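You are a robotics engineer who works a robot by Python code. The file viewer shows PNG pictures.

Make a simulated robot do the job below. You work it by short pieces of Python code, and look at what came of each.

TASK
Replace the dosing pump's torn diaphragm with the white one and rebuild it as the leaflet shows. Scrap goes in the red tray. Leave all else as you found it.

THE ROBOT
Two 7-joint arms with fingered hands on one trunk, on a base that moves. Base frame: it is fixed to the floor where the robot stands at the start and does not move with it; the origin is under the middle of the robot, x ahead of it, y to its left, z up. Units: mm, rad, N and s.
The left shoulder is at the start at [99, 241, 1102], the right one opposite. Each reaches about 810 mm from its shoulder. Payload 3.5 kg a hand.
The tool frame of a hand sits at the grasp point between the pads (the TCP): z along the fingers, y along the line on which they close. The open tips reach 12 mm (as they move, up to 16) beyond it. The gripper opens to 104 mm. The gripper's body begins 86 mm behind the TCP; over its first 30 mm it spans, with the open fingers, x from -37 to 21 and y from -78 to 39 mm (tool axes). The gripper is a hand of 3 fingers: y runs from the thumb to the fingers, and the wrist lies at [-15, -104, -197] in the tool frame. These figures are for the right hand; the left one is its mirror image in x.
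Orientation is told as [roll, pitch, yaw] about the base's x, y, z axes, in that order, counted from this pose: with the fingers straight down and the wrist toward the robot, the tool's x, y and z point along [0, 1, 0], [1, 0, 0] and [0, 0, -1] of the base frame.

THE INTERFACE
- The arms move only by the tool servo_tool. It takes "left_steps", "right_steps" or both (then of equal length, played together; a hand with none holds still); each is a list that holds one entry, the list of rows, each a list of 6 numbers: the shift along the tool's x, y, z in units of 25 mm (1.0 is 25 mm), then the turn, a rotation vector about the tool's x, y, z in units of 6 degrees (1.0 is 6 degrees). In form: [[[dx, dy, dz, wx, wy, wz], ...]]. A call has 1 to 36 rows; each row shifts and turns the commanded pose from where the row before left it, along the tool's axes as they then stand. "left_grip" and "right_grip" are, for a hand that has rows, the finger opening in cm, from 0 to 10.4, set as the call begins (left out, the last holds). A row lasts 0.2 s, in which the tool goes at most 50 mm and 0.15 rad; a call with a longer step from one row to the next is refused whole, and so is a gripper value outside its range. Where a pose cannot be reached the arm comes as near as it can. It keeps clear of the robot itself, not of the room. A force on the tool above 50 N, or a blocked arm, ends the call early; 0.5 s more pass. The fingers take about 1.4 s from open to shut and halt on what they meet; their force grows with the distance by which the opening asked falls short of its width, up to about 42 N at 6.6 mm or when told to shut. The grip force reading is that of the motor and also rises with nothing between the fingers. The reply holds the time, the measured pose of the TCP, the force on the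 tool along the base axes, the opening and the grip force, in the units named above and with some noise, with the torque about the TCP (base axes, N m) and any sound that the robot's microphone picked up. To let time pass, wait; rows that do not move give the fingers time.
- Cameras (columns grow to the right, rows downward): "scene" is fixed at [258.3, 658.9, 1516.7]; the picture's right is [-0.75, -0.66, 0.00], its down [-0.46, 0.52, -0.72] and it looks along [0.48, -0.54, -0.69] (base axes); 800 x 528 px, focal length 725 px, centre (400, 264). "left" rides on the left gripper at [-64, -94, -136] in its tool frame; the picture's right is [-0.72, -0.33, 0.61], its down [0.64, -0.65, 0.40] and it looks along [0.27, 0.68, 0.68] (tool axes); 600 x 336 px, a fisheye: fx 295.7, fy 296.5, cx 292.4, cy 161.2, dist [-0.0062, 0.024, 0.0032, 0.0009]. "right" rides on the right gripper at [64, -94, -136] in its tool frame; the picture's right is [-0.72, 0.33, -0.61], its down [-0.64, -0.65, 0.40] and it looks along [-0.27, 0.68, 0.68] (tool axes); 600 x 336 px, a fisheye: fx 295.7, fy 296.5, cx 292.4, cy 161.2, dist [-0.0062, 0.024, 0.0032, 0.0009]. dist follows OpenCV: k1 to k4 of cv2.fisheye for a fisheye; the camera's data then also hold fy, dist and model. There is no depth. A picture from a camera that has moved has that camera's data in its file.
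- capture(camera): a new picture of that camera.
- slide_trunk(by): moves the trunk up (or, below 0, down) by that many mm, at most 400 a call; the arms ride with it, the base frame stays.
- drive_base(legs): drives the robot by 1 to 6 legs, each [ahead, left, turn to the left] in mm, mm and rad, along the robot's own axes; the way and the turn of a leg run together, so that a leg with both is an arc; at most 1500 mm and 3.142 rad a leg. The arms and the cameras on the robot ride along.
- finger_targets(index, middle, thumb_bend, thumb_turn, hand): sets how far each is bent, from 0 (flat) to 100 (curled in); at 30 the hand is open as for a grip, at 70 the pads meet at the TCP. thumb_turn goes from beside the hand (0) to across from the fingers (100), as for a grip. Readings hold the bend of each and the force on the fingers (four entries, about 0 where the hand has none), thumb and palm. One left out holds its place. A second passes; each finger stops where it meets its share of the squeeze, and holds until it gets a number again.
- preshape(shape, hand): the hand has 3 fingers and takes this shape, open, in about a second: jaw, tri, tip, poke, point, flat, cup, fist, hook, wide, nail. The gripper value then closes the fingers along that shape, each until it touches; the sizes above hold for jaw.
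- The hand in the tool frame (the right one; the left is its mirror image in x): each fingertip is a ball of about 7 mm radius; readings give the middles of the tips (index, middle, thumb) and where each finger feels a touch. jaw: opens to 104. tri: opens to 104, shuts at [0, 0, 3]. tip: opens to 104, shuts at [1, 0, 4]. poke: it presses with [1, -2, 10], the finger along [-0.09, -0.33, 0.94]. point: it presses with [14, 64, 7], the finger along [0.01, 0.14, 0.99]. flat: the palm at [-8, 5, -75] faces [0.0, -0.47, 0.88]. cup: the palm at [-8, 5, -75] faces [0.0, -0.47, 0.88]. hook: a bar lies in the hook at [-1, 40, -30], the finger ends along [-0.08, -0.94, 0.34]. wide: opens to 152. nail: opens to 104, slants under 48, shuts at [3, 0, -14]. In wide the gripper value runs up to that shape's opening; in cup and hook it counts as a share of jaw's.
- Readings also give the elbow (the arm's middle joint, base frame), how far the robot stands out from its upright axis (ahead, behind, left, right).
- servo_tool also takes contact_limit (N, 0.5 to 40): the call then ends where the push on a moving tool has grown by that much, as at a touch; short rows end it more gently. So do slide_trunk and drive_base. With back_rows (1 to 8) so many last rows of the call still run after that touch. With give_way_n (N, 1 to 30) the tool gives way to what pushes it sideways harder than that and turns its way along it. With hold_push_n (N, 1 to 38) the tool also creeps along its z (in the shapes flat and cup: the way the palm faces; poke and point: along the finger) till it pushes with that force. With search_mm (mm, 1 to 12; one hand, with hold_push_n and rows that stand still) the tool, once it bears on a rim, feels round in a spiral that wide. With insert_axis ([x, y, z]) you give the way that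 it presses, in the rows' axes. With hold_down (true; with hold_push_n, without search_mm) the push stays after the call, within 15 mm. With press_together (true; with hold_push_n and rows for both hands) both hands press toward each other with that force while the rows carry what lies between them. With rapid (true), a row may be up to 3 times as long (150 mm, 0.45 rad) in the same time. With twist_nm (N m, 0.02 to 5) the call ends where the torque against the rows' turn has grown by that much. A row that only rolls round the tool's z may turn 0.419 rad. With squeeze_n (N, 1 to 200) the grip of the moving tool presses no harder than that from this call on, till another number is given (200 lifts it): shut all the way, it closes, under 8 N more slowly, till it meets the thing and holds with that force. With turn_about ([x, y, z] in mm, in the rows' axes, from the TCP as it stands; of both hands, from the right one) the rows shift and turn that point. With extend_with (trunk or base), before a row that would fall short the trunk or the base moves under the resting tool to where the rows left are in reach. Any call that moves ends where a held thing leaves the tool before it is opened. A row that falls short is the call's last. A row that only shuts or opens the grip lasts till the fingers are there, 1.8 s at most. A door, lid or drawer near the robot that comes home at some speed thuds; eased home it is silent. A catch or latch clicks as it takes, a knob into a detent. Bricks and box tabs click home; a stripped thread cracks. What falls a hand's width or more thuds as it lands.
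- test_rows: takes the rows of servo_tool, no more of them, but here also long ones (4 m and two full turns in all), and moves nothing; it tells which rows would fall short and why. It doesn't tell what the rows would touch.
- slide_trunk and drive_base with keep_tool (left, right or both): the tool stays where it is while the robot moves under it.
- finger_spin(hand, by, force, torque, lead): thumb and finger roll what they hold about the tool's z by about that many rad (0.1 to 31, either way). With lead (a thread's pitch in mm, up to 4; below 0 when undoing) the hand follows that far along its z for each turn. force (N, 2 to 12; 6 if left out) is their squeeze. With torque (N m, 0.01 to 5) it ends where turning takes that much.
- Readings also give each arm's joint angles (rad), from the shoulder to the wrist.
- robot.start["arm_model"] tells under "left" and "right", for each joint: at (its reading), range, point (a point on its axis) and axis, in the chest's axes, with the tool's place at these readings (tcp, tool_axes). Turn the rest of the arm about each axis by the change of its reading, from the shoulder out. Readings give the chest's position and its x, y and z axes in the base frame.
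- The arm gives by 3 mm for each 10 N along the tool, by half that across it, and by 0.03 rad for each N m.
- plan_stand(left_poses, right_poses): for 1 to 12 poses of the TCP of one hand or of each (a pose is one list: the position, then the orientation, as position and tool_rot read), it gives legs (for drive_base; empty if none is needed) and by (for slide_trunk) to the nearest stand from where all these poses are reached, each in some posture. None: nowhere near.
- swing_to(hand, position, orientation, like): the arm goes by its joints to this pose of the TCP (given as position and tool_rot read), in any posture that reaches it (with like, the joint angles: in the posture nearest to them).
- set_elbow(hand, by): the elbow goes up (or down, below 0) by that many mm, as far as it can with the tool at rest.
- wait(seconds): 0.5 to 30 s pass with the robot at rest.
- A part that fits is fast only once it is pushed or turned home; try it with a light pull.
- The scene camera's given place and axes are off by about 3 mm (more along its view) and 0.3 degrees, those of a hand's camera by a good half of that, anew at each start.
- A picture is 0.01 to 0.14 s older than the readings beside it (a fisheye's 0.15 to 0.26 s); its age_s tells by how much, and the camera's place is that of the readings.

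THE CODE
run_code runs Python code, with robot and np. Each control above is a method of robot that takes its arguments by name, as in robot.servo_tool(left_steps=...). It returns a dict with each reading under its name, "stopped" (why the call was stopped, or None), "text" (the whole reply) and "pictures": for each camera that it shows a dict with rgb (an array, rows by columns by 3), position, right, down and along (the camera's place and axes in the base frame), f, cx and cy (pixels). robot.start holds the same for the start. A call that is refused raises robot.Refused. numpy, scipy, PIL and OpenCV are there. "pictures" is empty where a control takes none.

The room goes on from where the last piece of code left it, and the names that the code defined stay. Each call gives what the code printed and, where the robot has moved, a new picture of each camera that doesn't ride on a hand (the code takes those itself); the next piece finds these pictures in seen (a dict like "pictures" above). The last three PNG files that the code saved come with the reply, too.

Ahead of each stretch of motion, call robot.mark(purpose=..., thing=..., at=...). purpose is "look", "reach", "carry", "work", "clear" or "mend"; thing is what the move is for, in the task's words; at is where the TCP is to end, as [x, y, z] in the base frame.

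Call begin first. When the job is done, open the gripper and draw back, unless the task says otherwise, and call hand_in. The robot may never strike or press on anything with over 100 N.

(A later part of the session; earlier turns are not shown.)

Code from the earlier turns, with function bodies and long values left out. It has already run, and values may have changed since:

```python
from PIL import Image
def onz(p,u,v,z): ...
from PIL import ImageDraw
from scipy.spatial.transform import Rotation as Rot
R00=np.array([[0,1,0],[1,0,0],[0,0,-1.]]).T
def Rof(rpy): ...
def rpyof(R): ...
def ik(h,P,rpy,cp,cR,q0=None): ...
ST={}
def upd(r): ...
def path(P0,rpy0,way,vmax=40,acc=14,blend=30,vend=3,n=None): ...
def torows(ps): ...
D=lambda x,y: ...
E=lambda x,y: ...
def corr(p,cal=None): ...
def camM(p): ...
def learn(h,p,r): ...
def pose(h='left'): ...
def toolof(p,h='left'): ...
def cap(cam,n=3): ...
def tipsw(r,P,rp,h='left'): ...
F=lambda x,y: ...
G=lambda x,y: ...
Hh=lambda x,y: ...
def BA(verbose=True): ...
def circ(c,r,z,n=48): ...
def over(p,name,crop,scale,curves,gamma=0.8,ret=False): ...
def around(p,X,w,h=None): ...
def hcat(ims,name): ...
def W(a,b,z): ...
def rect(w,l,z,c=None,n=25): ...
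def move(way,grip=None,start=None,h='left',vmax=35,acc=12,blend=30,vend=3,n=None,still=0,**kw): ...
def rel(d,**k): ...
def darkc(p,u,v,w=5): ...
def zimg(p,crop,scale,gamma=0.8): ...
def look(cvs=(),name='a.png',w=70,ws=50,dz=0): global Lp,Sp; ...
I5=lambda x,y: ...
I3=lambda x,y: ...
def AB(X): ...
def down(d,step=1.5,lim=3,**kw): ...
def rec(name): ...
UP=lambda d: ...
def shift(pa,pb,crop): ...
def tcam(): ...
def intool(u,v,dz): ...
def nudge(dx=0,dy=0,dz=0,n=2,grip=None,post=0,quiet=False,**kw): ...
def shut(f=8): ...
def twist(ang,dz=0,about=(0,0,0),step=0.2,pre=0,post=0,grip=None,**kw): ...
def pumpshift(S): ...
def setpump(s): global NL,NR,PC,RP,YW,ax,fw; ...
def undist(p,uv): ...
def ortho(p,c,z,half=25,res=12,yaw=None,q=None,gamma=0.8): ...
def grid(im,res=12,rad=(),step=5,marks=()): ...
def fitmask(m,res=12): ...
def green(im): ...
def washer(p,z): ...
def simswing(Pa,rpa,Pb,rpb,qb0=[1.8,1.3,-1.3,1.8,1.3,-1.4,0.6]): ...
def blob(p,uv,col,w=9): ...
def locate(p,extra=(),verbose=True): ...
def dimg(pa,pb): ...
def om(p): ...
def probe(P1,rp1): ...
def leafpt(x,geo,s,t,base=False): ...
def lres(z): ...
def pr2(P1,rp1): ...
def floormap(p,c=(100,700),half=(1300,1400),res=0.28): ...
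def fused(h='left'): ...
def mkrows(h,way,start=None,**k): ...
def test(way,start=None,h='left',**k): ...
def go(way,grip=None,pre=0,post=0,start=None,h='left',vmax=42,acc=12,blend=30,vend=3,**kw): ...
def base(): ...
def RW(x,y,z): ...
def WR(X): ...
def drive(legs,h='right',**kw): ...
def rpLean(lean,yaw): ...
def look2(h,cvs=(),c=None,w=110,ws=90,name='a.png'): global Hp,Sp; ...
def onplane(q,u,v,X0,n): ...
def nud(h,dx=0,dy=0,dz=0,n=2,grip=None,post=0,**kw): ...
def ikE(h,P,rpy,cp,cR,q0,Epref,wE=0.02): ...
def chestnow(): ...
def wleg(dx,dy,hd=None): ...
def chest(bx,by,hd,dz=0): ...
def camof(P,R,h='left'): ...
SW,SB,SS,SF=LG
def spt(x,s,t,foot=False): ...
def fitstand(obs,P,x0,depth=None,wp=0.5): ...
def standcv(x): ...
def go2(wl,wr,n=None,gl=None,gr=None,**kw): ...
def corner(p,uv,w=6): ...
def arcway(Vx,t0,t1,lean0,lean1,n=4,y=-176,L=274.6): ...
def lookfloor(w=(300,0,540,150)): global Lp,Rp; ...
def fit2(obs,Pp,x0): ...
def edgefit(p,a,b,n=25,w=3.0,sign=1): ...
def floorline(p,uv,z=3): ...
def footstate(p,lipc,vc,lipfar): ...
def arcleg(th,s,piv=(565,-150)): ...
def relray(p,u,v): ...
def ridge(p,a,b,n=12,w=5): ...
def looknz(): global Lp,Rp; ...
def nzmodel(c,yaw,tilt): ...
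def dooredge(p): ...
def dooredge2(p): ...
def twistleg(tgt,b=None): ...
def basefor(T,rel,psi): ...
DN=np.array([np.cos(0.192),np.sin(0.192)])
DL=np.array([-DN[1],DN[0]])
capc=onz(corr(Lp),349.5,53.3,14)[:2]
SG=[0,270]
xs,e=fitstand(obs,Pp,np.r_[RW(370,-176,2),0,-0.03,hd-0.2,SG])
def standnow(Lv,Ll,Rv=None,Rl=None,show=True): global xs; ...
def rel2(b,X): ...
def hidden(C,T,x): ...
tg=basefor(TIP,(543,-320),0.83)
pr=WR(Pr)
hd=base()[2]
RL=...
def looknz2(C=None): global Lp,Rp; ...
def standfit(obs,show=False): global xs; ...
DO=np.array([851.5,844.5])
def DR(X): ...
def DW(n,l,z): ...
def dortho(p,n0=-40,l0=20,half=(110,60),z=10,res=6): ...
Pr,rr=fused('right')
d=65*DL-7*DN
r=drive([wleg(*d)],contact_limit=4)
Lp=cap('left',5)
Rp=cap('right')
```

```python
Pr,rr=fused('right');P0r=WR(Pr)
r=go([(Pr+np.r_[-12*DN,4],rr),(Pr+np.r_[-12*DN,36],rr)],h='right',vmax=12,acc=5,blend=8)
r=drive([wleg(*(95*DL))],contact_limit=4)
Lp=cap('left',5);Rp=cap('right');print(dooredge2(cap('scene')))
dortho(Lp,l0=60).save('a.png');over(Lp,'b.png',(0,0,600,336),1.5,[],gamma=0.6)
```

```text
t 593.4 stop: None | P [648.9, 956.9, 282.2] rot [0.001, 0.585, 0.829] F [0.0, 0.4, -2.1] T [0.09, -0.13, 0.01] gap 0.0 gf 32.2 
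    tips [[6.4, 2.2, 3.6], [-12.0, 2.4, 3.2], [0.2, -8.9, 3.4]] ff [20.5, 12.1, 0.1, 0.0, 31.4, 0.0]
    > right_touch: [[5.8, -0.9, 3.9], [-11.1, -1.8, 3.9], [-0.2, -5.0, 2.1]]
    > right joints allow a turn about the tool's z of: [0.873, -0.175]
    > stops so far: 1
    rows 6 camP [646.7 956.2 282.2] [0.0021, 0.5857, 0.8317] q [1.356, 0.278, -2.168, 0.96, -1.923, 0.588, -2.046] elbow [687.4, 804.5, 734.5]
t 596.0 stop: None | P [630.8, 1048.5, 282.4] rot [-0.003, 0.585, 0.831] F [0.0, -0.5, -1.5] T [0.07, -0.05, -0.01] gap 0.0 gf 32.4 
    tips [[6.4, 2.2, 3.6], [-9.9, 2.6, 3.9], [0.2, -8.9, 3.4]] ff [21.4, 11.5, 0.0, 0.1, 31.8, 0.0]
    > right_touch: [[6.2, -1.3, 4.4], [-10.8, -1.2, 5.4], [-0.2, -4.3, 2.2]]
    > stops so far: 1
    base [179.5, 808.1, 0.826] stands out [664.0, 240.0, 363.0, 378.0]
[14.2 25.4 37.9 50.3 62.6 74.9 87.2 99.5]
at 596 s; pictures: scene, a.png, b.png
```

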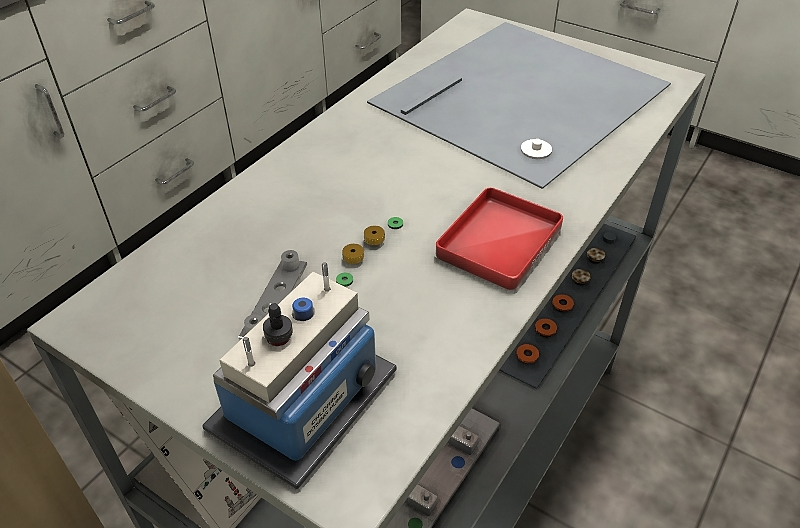

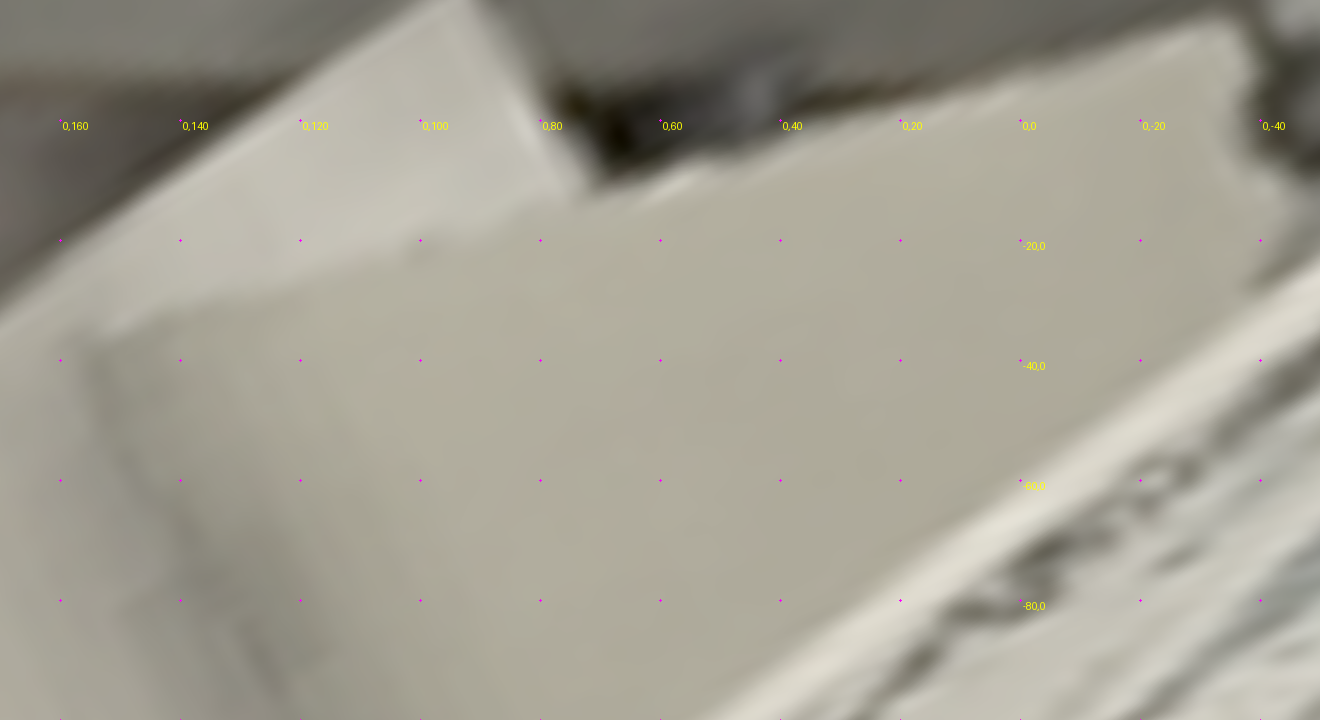

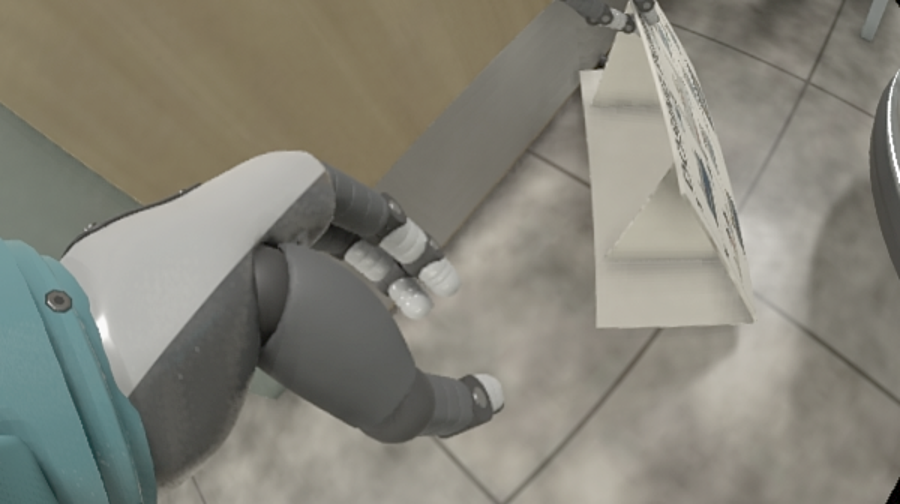

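```python
standfit([(Lp,'LL',(397,217.7)),(Lp,'VL',(501.7,214.5)),(Lp,'LR',(386.4,46.4))])
hcat([over(Lp,None,(300,0,600,250),2.5,standcv(xs)),over(Rp,None,(0,0,600,336),1.5,standcv(xs))],'a.png')
print(DR(fused('right')[0]))
```

```text
[545.075, 968.131, 34.006, 0.013, -0.079, 0.825, -4.023, 270.712] [-0.  -0.2  0.1  0.1 -0.1  0.1 -0.1  0.1 -0.  -0.4  0.1] yaw rel hand -0.006
{'VL': [-401.0, 348.2, 36.7], 'VR': [-153.4, 11.5, 31.3], 'LL': [-248.5, 460.2, 51.7], 'LR': [-0.8, 123.4, 46.2]}
[-179.4  242.6  282.1]
at 596 s; pictures: a.png
```

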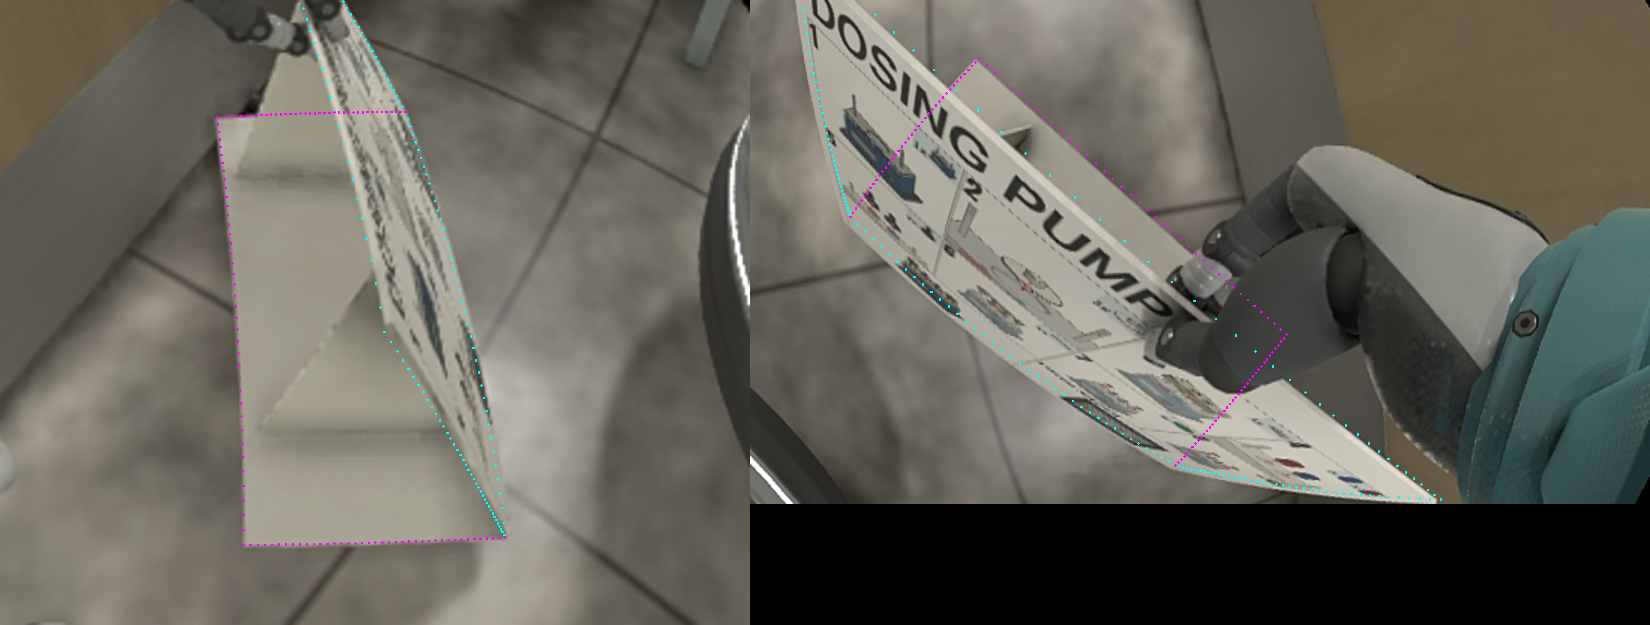

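```python
Pr,rr=fused('right');fwd=np.array([np.cos(rr[2]),np.sin(rr[2]),0]);p1=Pr+np.r_[-8*DN,0];p1[2]=252;p2=p1+13*fwd;p2[2]=244
r=go([(p1+[0,0,22],rr),(p1,rr),(p2,rr)],h='right',vmax=10,acc=5,blend=4,post=2)
Lp=cap('left',5);Rp=cap('right')
dortho(Lp,l0=60,z=7).save('a.png');over(Lp,'b.png',(0,0,600,336),1.5,[],gamma=0.6)
```

```text
t 598.0 stop: None | P [631.6, 1056.7, 245.2] rot [-0.001, 0.586, 0.831] F [1.4, 0.7, 0.1] T [0.0, 0.0, 0.01] gap 0.0 gf 31.6 
    tips [[6.4, 2.2, 3.6], [-12.8, 1.1, 4.1], [0.2, -8.9, 3.4]] ff [20.8, 12.4, 0.0, 0.0, 32.3, 0.0]
    > left_mean force: [0.18, 0.08, -0.06]
    > right_mean force: [0.42, 0.58, -0.34]
    > right_touch: [[6.7, -0.8, 4.0], [-12.9, -1.6, 3.6], [-1.1, -4.4, 1.8]]
    > right joints allow a turn about the tool's z of: [0.349, 0.0]
    > stops so far: 1
    rows 7 camP [ 630.5 1056.1  244.2] [0.0007, 0.5869, 0.8296] q [1.175, 0.115, -1.998, 0.517, -1.733, 0.565, -2.447] elbow [610.6, 909.1, 697.6]
at 598 s; pictures: scene, a.png, b.png
```

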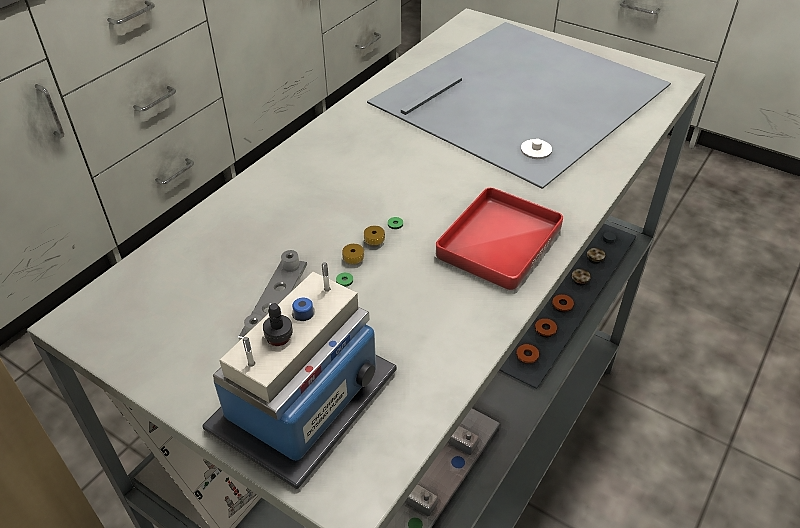

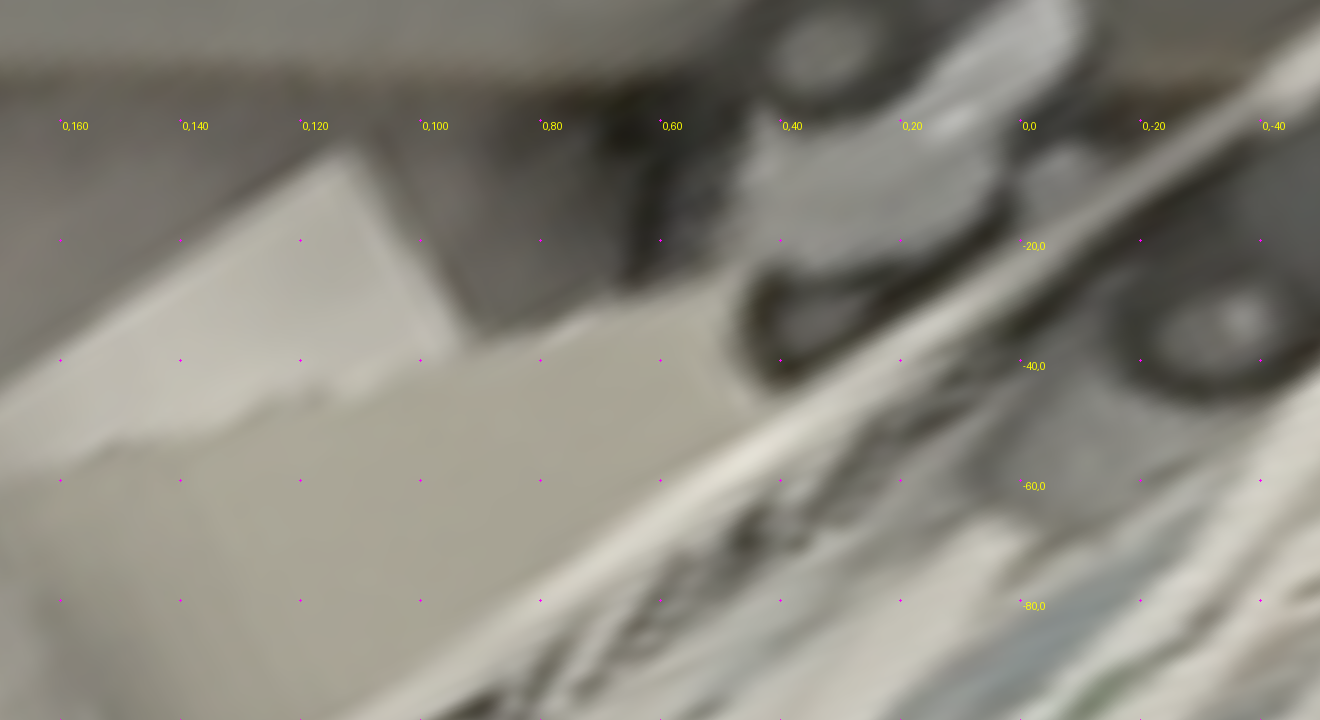

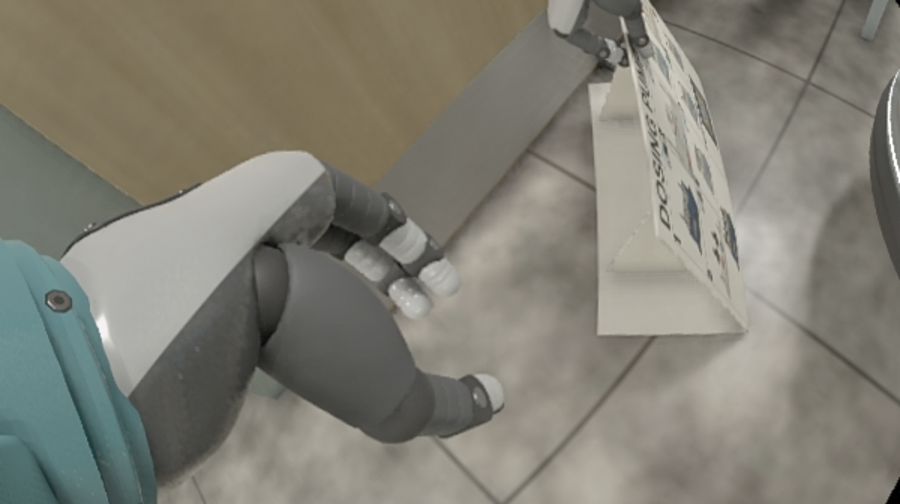

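```python
Pr,rr=fused('right');p2=Pr-10*fwd;p2[2]=247
w=[(p2,rpLean(0.72,rr[2]))];print(test(w,h='right'))
r=go(w,h='right',vmax=10,acc=5,post=4)
Lp=cap('left',5);Rp=cap('right')
dortho(Lp,l0=60,z=7).save('a.png');over(Lp,'b.png',(0,0,600,336),1.5,[],gamma=0.6)
```

```text
True
t 600.2 stop: None | P [623.3, 1047.4, 246.4] rot [-0.002, 0.685, 0.829] F [-0.2, 0.3, -3.4] T [0.1, -0.09, 0.0] gap 0.0 gf 32.3 
    tips [[6.4, 2.2, 3.6], [-12.8, 1.1, 4.1], [0.2, -8.9, 3.4]] ff [21.9, 12.1, 0.0, 0.0, 32.8, 0.0]
    > left_mean force: [-0.03, -0.07, -0.07]
    > right_mean force: [-0.29, 0.24, -2.5]
    > right_touch: [[6.3, -1.2, 3.5], [-12.2, -1.7, 3.9], [-1.5, -5.3, 1.8]]
    > right joints allow a turn about the tool's z of: [0.0, 0.0]
    > stops so far: 1
    rows 6 camP [ 624.  1047.8  245.1] [0.0009, 0.6835, 0.83] q [1.11, -0.04, -1.911, 0.148, -1.456, 0.674, -2.854] elbow [568.4, 929.7, 687.9]
at 600 s; pictures: scene, a.png, b.png
```

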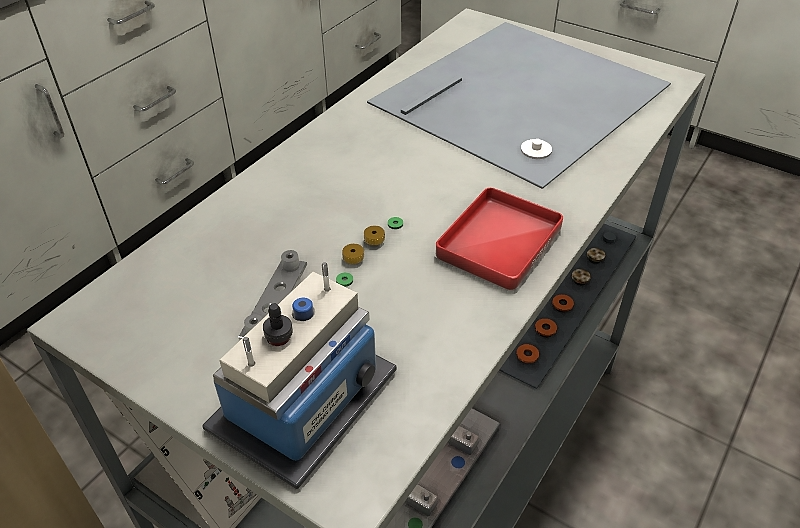

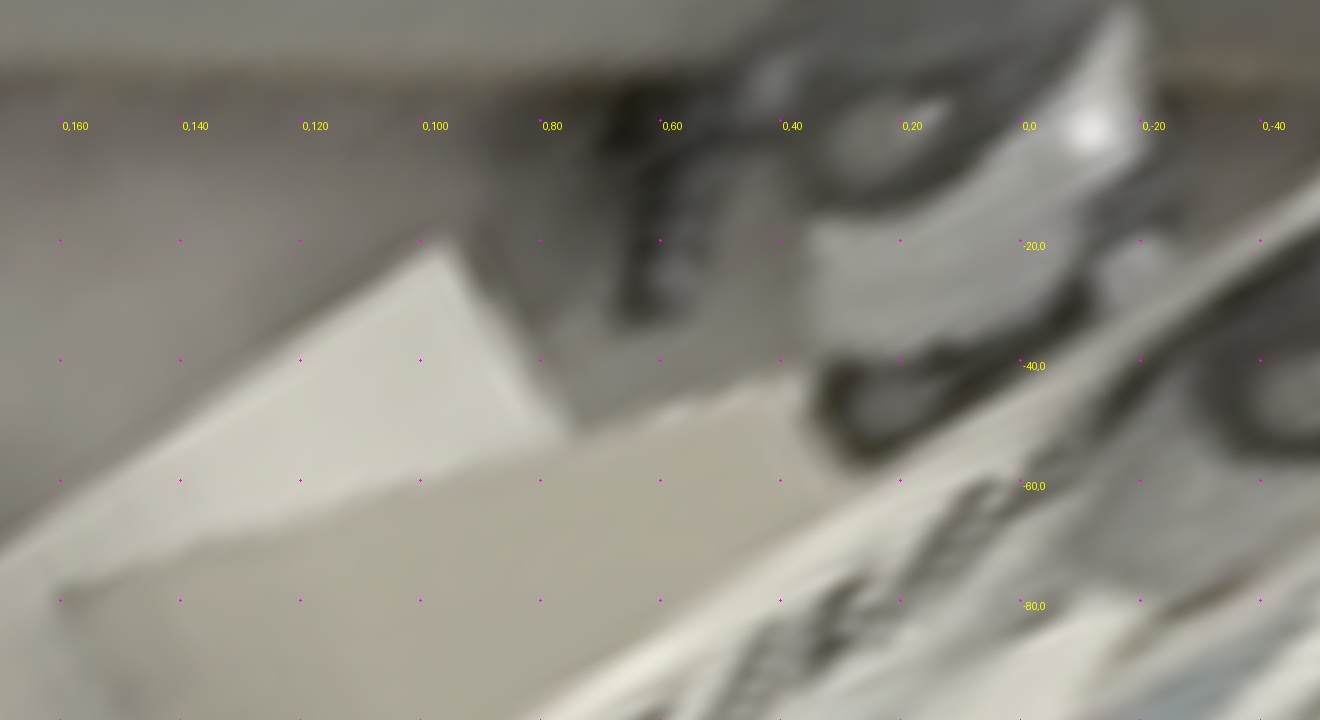

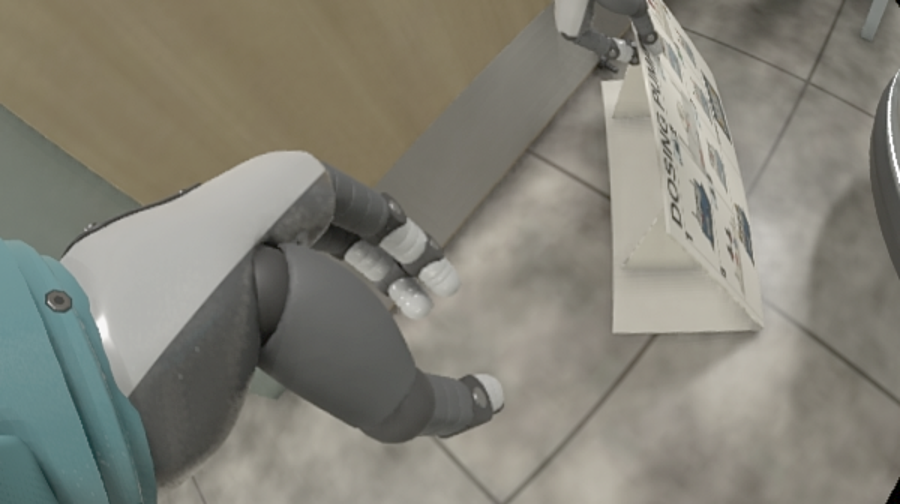

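```python
r=drive([wleg(*(-16*DL+9*DN)),wleg(*(-55*DL-4*DN))],contact_limit=4)
Lp=cap('left',5);Rp=cap('right');print(dooredge2(cap('scene')))
dortho(Lp,l0=20,z=7).save('a.png');over(Lp,'b.png',(300,0,600,240),2.5,[],gamma=0.6)
```

```text
t 602.5 stop: None | P [642.8, 978.1, 246.3] rot [0.0, 0.685, 0.829] F [-0.3, -0.6, -2.6] T [0.14, -0.08, -0.02] gap 0.0 gf 32.0 
    tips [[5.7, 2.6, 3.5], [-12.3, 2.8, 4.0], [-0.8, -9.1, 2.6]] ff [21.0, 12.0, 0.1, 0.1, 31.9, 0.0]
    > right_touch: [[5.4, -0.5, 3.5], [-12.1, -0.7, 4.8], [-0.2, -5.0, 1.8]]
    > stops so far: 1
    base [199.5, 740.4, 0.824] stands out [663.0, 240.0, 363.0, 299.0]
[13.5 25.5 37.9 50.3 62.6 87.3 87.2 99.5]
at 602 s; pictures: scene, a.png, b.png
```

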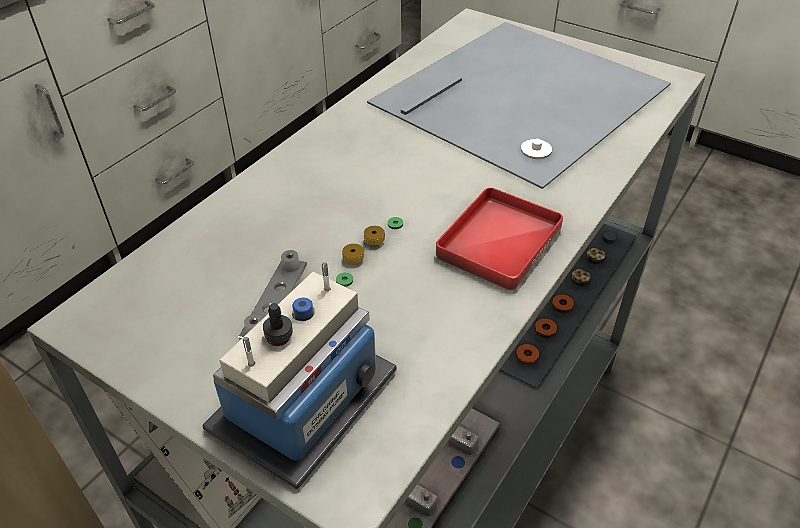

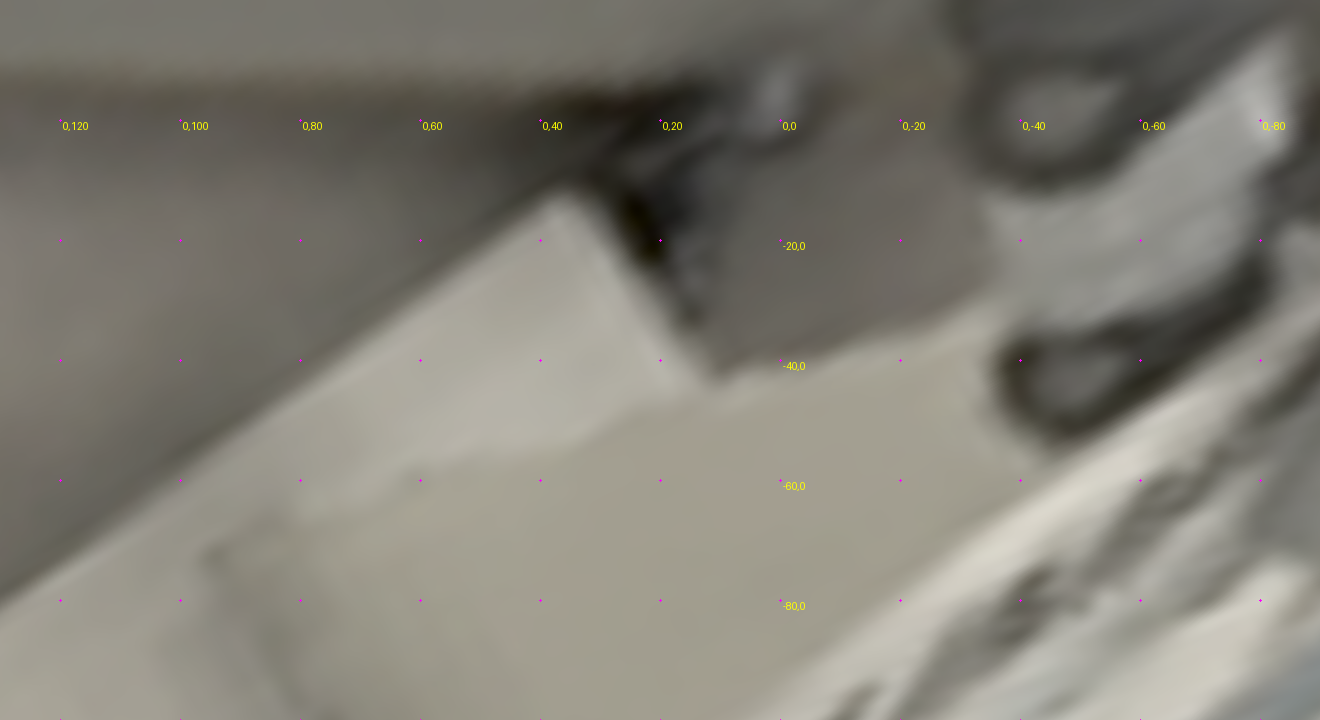

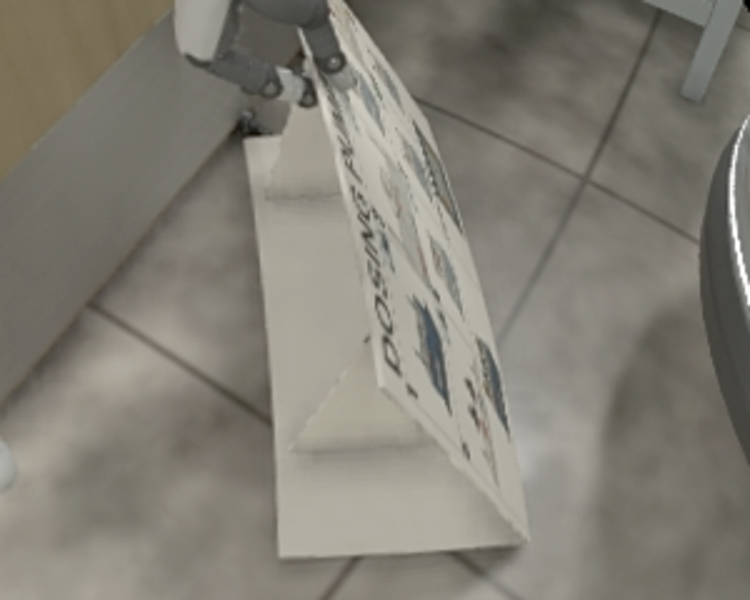

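```python
cp,cR=chestnow();q0=np.array(ST['right_joint angles']);hd=base()[2]
print(WR(fused('right')[0]),DR(fused('right')[0]),DR(np.r_[base()[:2],0]))
for yw in (-0.46,-0.63):
  for ln in (0.68,0.55,0.3):
    for x,y in ((480,-176),(440,-176),(440,-110),(400,-176),(420,-240)):
        q,e,m=ik('right',RW(x,y,245),rpLean(ln,hd+yw),cp,cR,q0)
        print(yw,ln,x,y,'err',round(e,1),q.round(2),m.min().round(2))
```

```text
[ 475.2 -163.2  246.9] [-180.   171.3  246.9] [-659.9   22.2    0. ]
-0.46 0.68 480 -176 err 3.4 [ 1.08 -0.04 -1.53  0.03 -1.68  0.68 -2.59] 0.0
-0.46 0.68 440 -176 err 21.3 [ 1.03 -0.04 -1.58  0.03 -1.62  0.69 -2.6 ] 0.0
-0.46 0.68 440 -110 err 15.3 [ 1.03 -0.16 -1.63  0.03 -1.74  0.68 -2.39] 0.0
-0.46 0.68 400 -176 err 38.0 [ 0.99 -0.04 -1.61  0.03 -1.58  0.69 -2.62] 0.0
-0.46 0.68 420 -240 err 29.5 [ 1.01  0.08 -1.53  0.03 -1.49  0.69 -2.82] 0.0
-0.46 0.55 480 -176 err 17.6 [ 1.06 -0.06 -1.64  0.03 -1.73  0.59 -2.45] 0.0
-0.46 0.55 440 -176 err 35.6 [ 1.01 -0.06 -1.68  0.03 -1.69  0.6  -2.45] 0.0
-0.46 0.55 440 -110 err 27.8 [ 1.01 -0.19 -1.74  0.03 -1.85  0.62 -2.2 ] 0.0
-0.46 0.55 400 -176 err 52.4 [ 0.97 -0.07 -1.7   0.03 -1.67  0.6  -2.45] 0.0
-0.46 0.55 420 -240 err 45.1 [ 0.99  0.06 -1.6   0.03 -1.52  0.59 -2.73] 0.0
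-0.46 0.3 480 -176 err 38.3 [ 1.   -0.13 -1.92  0.03 -2.07  0.46 -1.86] 0.0
-0.46 0.3 440 -176 err 55.8 [ 0.94 -0.14 -1.97  0.03 -2.12  0.48 -1.76] 0.0
-0.46 0.3 440 -110 err 42.8 [ 0.93 -0.27 -2.05  0.03 -2.25  0.57 -1.54] 0.0
-0.46 0.3 400 -176 err 71.4 [ 0.88 -0.17 -2.05  0.03 -2.2   0.51 -1.6 ] 0.0
-0.46 0.3 420 -240 err 69.4 [ 0.92 -0.   -1.87  0.03 -1.9   0.36 -2.1 ] 0.0
-0.63 0.68 480 -176 err 6.4 [ 1.07 -0.03 -1.53  0.03 -1.66  0.68 -2.44] 0.0
-0.63 0.68 440 -176 err 24.3 [ 1.03 -0.03 -1.57  0.03 -1.6   0.69 -2.46] 0.0
-0.63 0.68 440 -110 err 18.7 [ 1.02 -0.15 -1.63  0.03 -1.72  0.68 -2.25] 0.0
-0.63 0.68 400 -176 err 40.9 [ 0.98 -0.02 -1.6   0.03 -1.55  0.69 -2.49] 0.0
-0.63 0.68 420 -240 err 31.9 [ 1.    0.1  -1.52  0.03 -1.46  0.69 -2.69] 0.0
-0.63 0.55 480 -176 err 19.3 [ 1.05 -0.06 -1.65  0.03 -1.74  0.6  -2.26] 0.0
-0.63 0.55 440 -176 err 37.4 [ 1.01 -0.06 -1.68  0.03 -1.7   0.61 -2.27] 0.0
-0.63 0.55 440 -110 err 29.6 [ 1.   -0.19 -1.75  0.03 -1.85  0.63 -2.02] 0.0
-0.63 0.55 400 -176 err 54.2 [ 0.96 -0.07 -1.71  0.03 -1.68  0.61 -2.27] 0.0
-0.63 0.55 420 -240 err 46.8 [ 0.99  0.07 -1.6   0.03 -1.53  0.6  -2.55] 0.0
-0.63 0.3 480 -176 err 36.3 [ 1.   -0.14 -1.94  0.03 -2.11  0.53 -1.65] 0.0
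-0.63 0.3 440 -176 err 53.5 [ 0.94 -0.16 -1.99  0.03 -2.15  0.56 -1.55] 0.0
-0.63 0.3 440 -110 err 39.9 [ 0.93 -0.28 -2.05  0.03 -2.26  0.64 -1.37] 0.0
-0.63 0.3 400 -176 err 68.8 [ 0.88 -0.19 -2.06  0.03 -2.23  0.59 -1.4 ] 0.0
-0.63 0.3 420 -240 err 68.2 [ 0.92 -0.03 -1.92  0.03 -2.    0.45 -1.79] 0.0
at 602 s; pictures: none, as the robot has not moved
```

```python
q1=np.array([0.96,0.3,-1.4,0.85,-2.4,0.65,-2.0])
for yw in (-0.46,-0.63):
  for ln in (0.68,0.55,0.3):
    for x,y in ((480,-176),(440,-176),(440,-110),(420,-240)):
        q,e,m=ik('right',RW(x,y,245),rpLean(ln,hd+yw),cp,cR,q1)
        t=robot.test_rows(right_steps=[mkrows('right',[(RW(x,y,247),rpLean(ln,hd+yw))],vmax=15)])['text'].split('\n')[0]
        print(yw,ln,x,y,'err',round(e,1),q.round(2),m.min().round(2),t[:110])
```

```text
-0.46 0.68 480 -176 err 0.0 [ 1.09  0.18 -1.66  0.49 -1.85  0.69 -2.21] 0.46 every row is in reach
-0.46 0.68 440 -176 err 0.0 [ 1.08  0.34 -1.73  0.83 -2.05  0.69 -1.89] 0.74 every row is in reach
-0.46 0.68 440 -110 err 0.0 [ 1.08  0.17 -1.76  0.74 -2.08  0.73 -1.8 ] 0.57 every row is in reach
-0.46 0.68 420 -240 err 0.0 [ 1.04  0.51 -1.71  0.94 -2.05  0.64 -1.95] 0.81 every row is in reach
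-0.46 0.55 480 -176 err 0.0 [ 1.12  0.28 -1.8   0.76 -2.16  0.65 -1.75] 0.68 every row is in reach
-0.46 0.55 440 -176 err 0.0 [ 1.1   0.37 -1.84  0.99 -2.35  0.68 -1.52] 0.51 every row is in reach
-0.46 0.55 440 -110 err 0.0 [ 1.11  0.21 -1.89  0.9  -2.34  0.73 -1.44] 0.53 every row is in reach
-0.46 0.55 420 -240 err 0.0 [ 1.04  0.55 -1.77  1.08 -2.4   0.63 -1.58] 0.46 every row is in reach
-0.46 0.3 480 -176 err 0.0 [ 1.17  0.29 -2.05  0.98 -2.67  0.73 -1.06] 0.19 every row is in reach
-0.46 0.3 440 -176 err 0.0 [ 1.16  0.34 -2.1   1.13 -2.79  0.81 -0.91] 0.08 every row is in reach
-0.46 0.3 440 -110 err 0.0 [ 1.16  0.16 -2.13  1.03 -2.7   0.86 -0.9 ] 0.17 every row is in reach
-0.46 0.3 420 -240 err 0.0 [ 1.27  0.42 -2.37  1.23 -2.86  0.72 -0.64] 0.0 every row is in reach
-0.63 0.68 480 -176 err 0.0 [ 1.09  0.23 -1.66  0.57 -1.89  0.69 -1.99] 0.53 every row is in reach
-0.63 0.68 440 -176 err 0.0 [ 1.07  0.36 -1.72  0.87 -2.08  0.69 -1.7 ] 0.76 every row is in reach
-0.63 0.68 440 -110 err 0.0 [ 1.08  0.2  -1.76  0.79 -2.11  0.72 -1.6 ] 0.61 every row is in reach
-0.63 0.68 420 -240 err 0.0 [ 1.03  0.53 -1.69  0.96 -2.08  0.64 -1.77] 0.78 every row is in reach
-0.63 0.55 480 -176 err 0.0 [ 1.12  0.29 -1.8   0.79 -2.19  0.67 -1.56] 0.68 every row is in reach
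-0.63 0.55 440 -176 err 0.0 [ 1.1   0.38 -1.84  1.   -2.36  0.7  -1.34] 0.5 every row is in reach
-0.63 0.55 440 -110 err 0.0 [ 1.11  0.21 -1.89  0.91 -2.34  0.75 -1.26] 0.52 every row is in reach
-0.63 0.55 420 -240 err 0.0 [ 1.04  0.55 -1.77  1.09 -2.41  0.65 -1.4 ] 0.45 every row is in reach
-0.63 0.3 480 -176 err 0.0 [ 1.17  0.27 -2.06  0.96 -2.61  0.78 -0.93] 0.25 every row is in reach
-0.63 0.3 440 -176 err 0.0 [ 1.16  0.32 -2.1   1.12 -2.72  0.86 -0.79] 0.14 every row is in reach
-0.63 0.3 440 -110 err 0.0 [ 1.15  0.14 -2.12  1.01 -2.64  0.91 -0.78] 0.22 every row is in reach
-0.63 0.3 420 -240 err 0.0 [ 1.12  0.5  -2.05  1.22 -2.85  0.81 -0.78] 0.01 every row is in reach
at 602 s; pictures: scene
```

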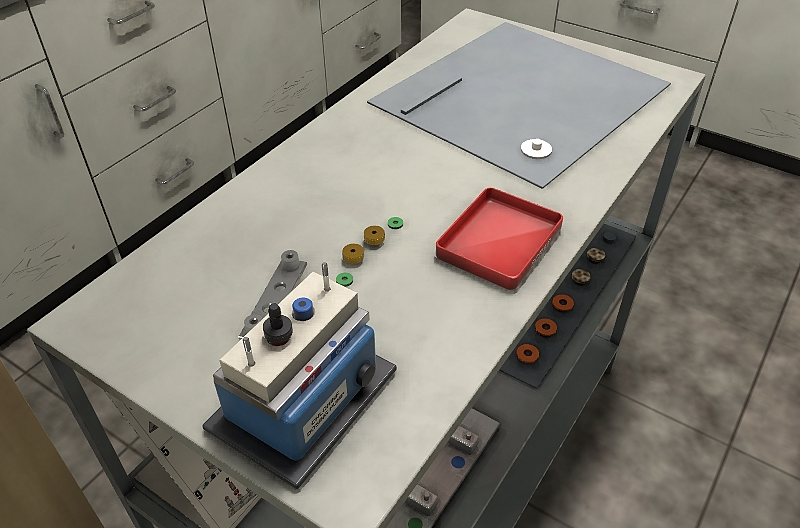

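```python
Pr,rr=fused('right')
r=go([(Pr+np.r_[4*DL,3],rr),(Pr+np.r_[4*DL+4*DN,15],rr)],h='right',vmax=6,acc=4,blend=3,post=3)
Lp=cap('left',5);Rp=cap('right')
dortho(Lp,l0=20,z=22).save('a.png');over(Lp,'b.png',(300,0,600,240),2.5,[],gamma=0.6)
```

```text
t 603.9 stop: None | P [645.9, 984.7, 260.8] rot [-0.002, 0.685, 0.829] F [-1.2, 0.1, -2.6] T [0.12, -0.04, 0.0] gap 0.0 gf 31.8 
    tips [[5.7, 2.6, 3.5], [-12.3, 2.8, 4.0], [-0.8, -9.1, 2.6]] ff [21.0, 12.0, 0.0, 0.0, 31.7, 0.0]
    > left_mean force: [-0.13, -0.38, -0.57]
    > right_mean force: [0.26, -0.16, -2.7]
    > right_touch: [[5.0, -1.3, 3.9], [-12.5, -0.7, 4.4], [-0.5, -4.1, 2.3]]
    > right joints allow a turn about the tool's z of: [0.349, -0.175]
    > stops so far: 1
    rows 4 camP [644.3 984.  259.9] [-0.0026, 0.6848, 0.83] q [1.21, 0.127, -1.976, 0.538, -1.635, 0.681, -2.538] elbow [639.1, 843.6, 702.9]
at 604 s; pictures: scene, a.png, b.png
```

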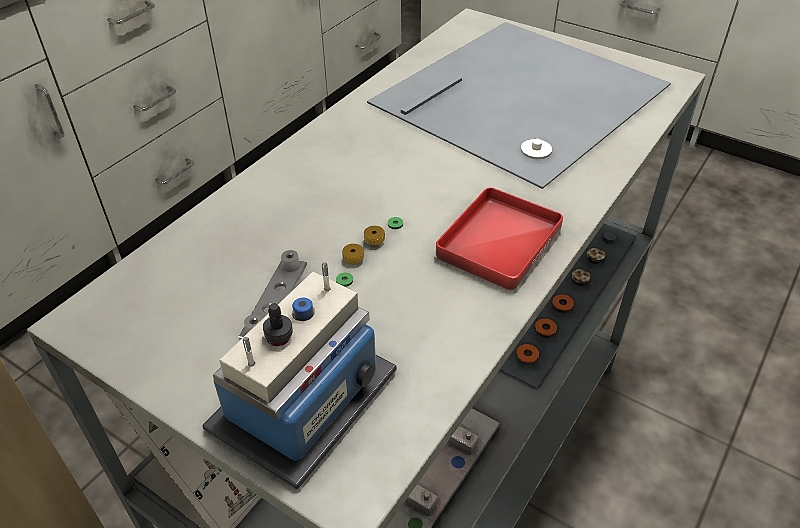

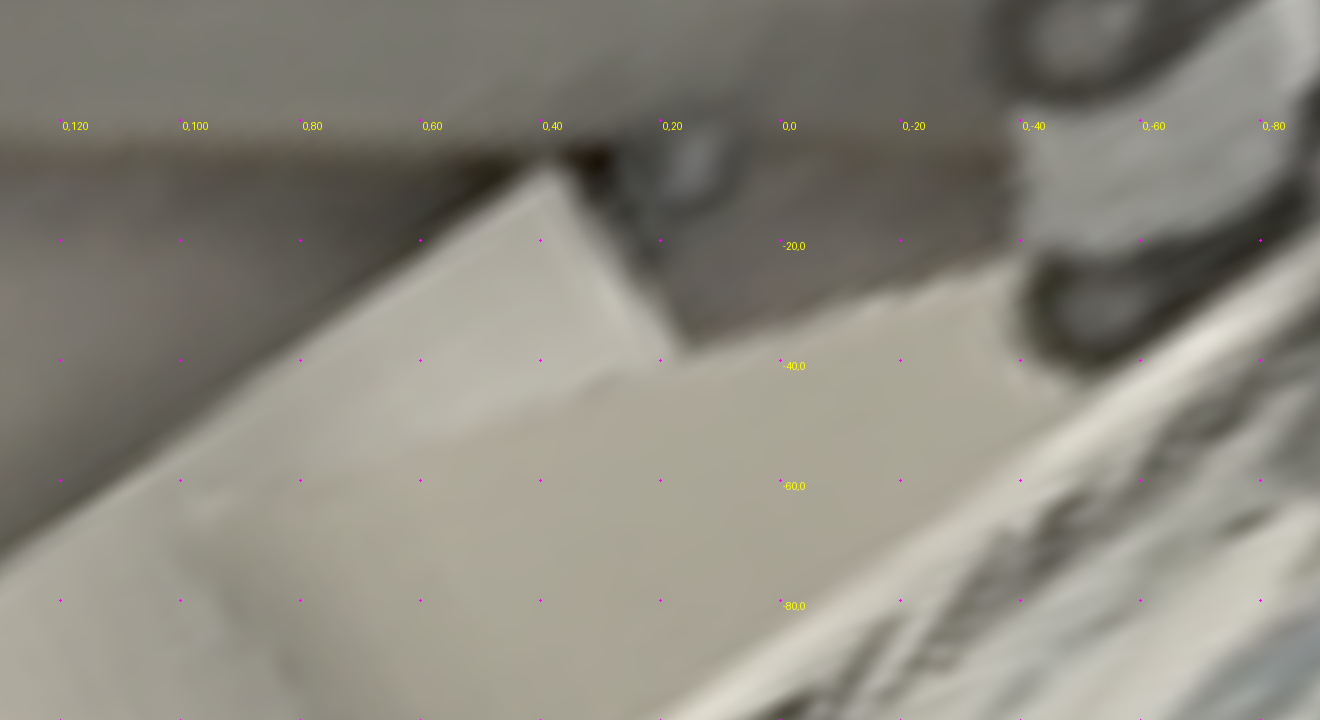

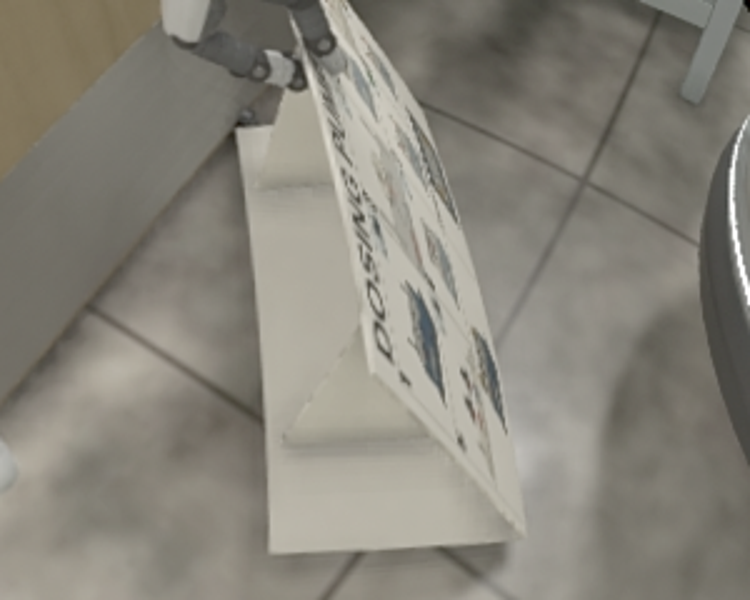

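```python
standfit([(Lp,'LL',(407.5,221)),(Lp,'VL',(509.8,214.5)),(Lp,'LR',(393.8,51))])
r=drive([wleg(*(-55*DL))],contact_limit=4)
Lp=cap('left',5);Rp=cap('right');print(dooredge2(cap('scene')))
dortho(Lp,l0=-20,z=20).save('a.png');over(Lp,'b.png',(360,20,440,80),10,[],gamma=0.6)
```

```text
[550.865, 884.964, 27.422, -0.005, 0.015, 0.83, -3.488, 267.177] [ 0.1 -0.1 -0.1  0.   0.   0.1 -0.   0.1  0.1 -0.3 -0.3] yaw rel hand 0.0
{'VL': [-411.8, 265.0, 26.4], 'VR': [-162.9, -70.9, 28.5], 'LL': [-259.3, 378.0, 23.5], 'LR': [-10.4, 42.2, 25.6]}
t 605.5 stop: None | P [656.1, 928.9, 261.6] rot [-0.002, 0.685, 0.829] F [0.0, 0.5, -2.2] T [0.11, -0.18, -0.01] gap 0.0 gf 32.2 
    tips [[5.7, 2.6, 3.5], [-12.3, 2.8, 4.0], [-0.8, -9.1, 2.6]] ff [20.9, 12.2, 0.0, 0.0, 31.9, 0.0]
    > right_touch: [[4.4, -1.5, 4.4], [-12.3, -1.7, 4.6], [-1.3, -4.3, 2.0]]
    > stops so far: 1
    base [211.2, 688.1, 0.824] stands out [663.0, 240.0, 363.0, 325.0]
[13.4 25.5 37.9 50.2 62.5 74.9 87.1 99.6]
at 606 s; pictures: scene, a.png, b.png
```

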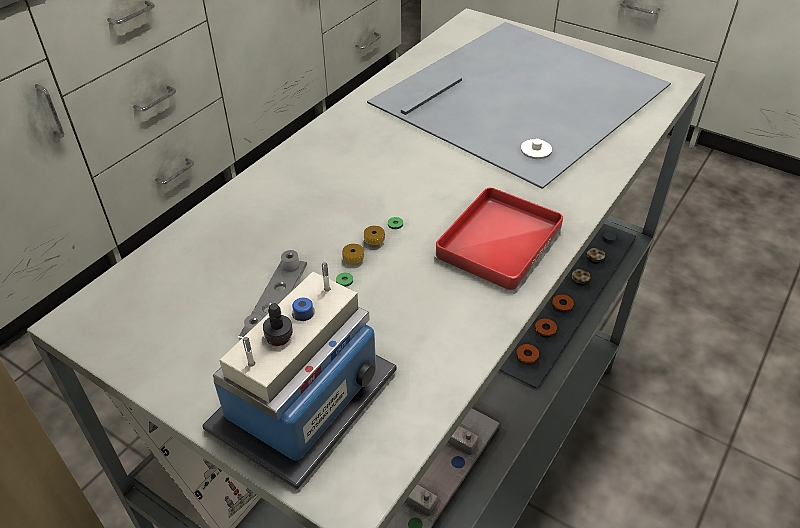

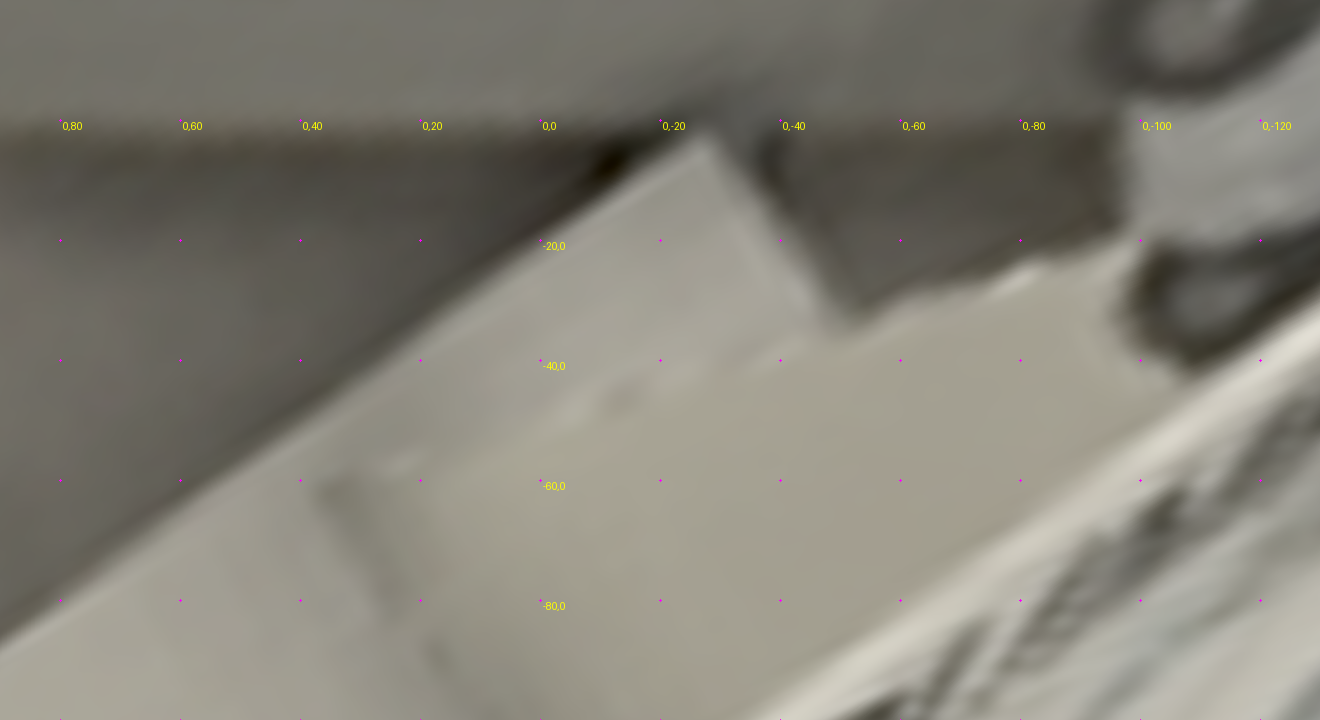

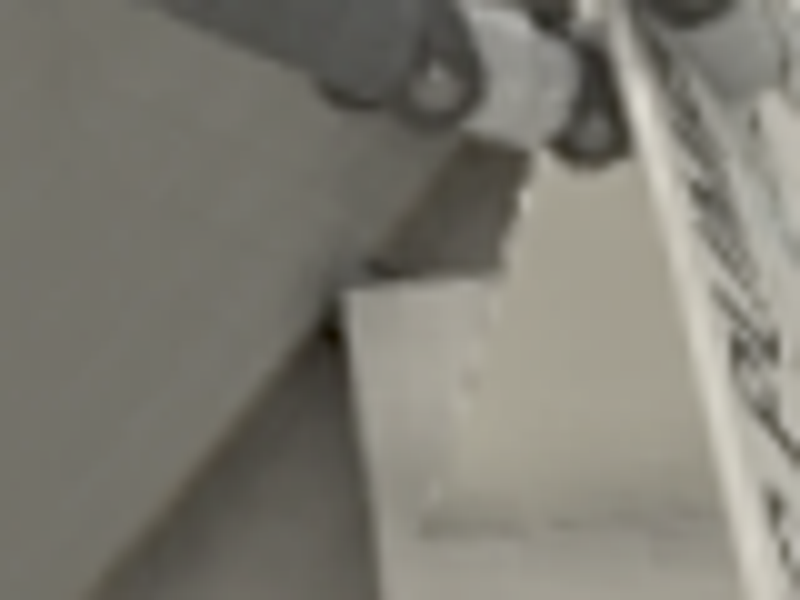

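```python
r=robot.wait(seconds=1.0);print(r['right_mean force']);upd(r)
Lp=cap('left',7);Rp=cap('right')
hcat([over(Lp,None,(380,190,530,240),8,[],gamma=0.8),over(Lp,None,(375,35,425,65),14,[],gamma=0.5)],'a.png')
```

```text
[0.04, 0.08, -2.55]
at 607 s; pictures: scene, a.png
```

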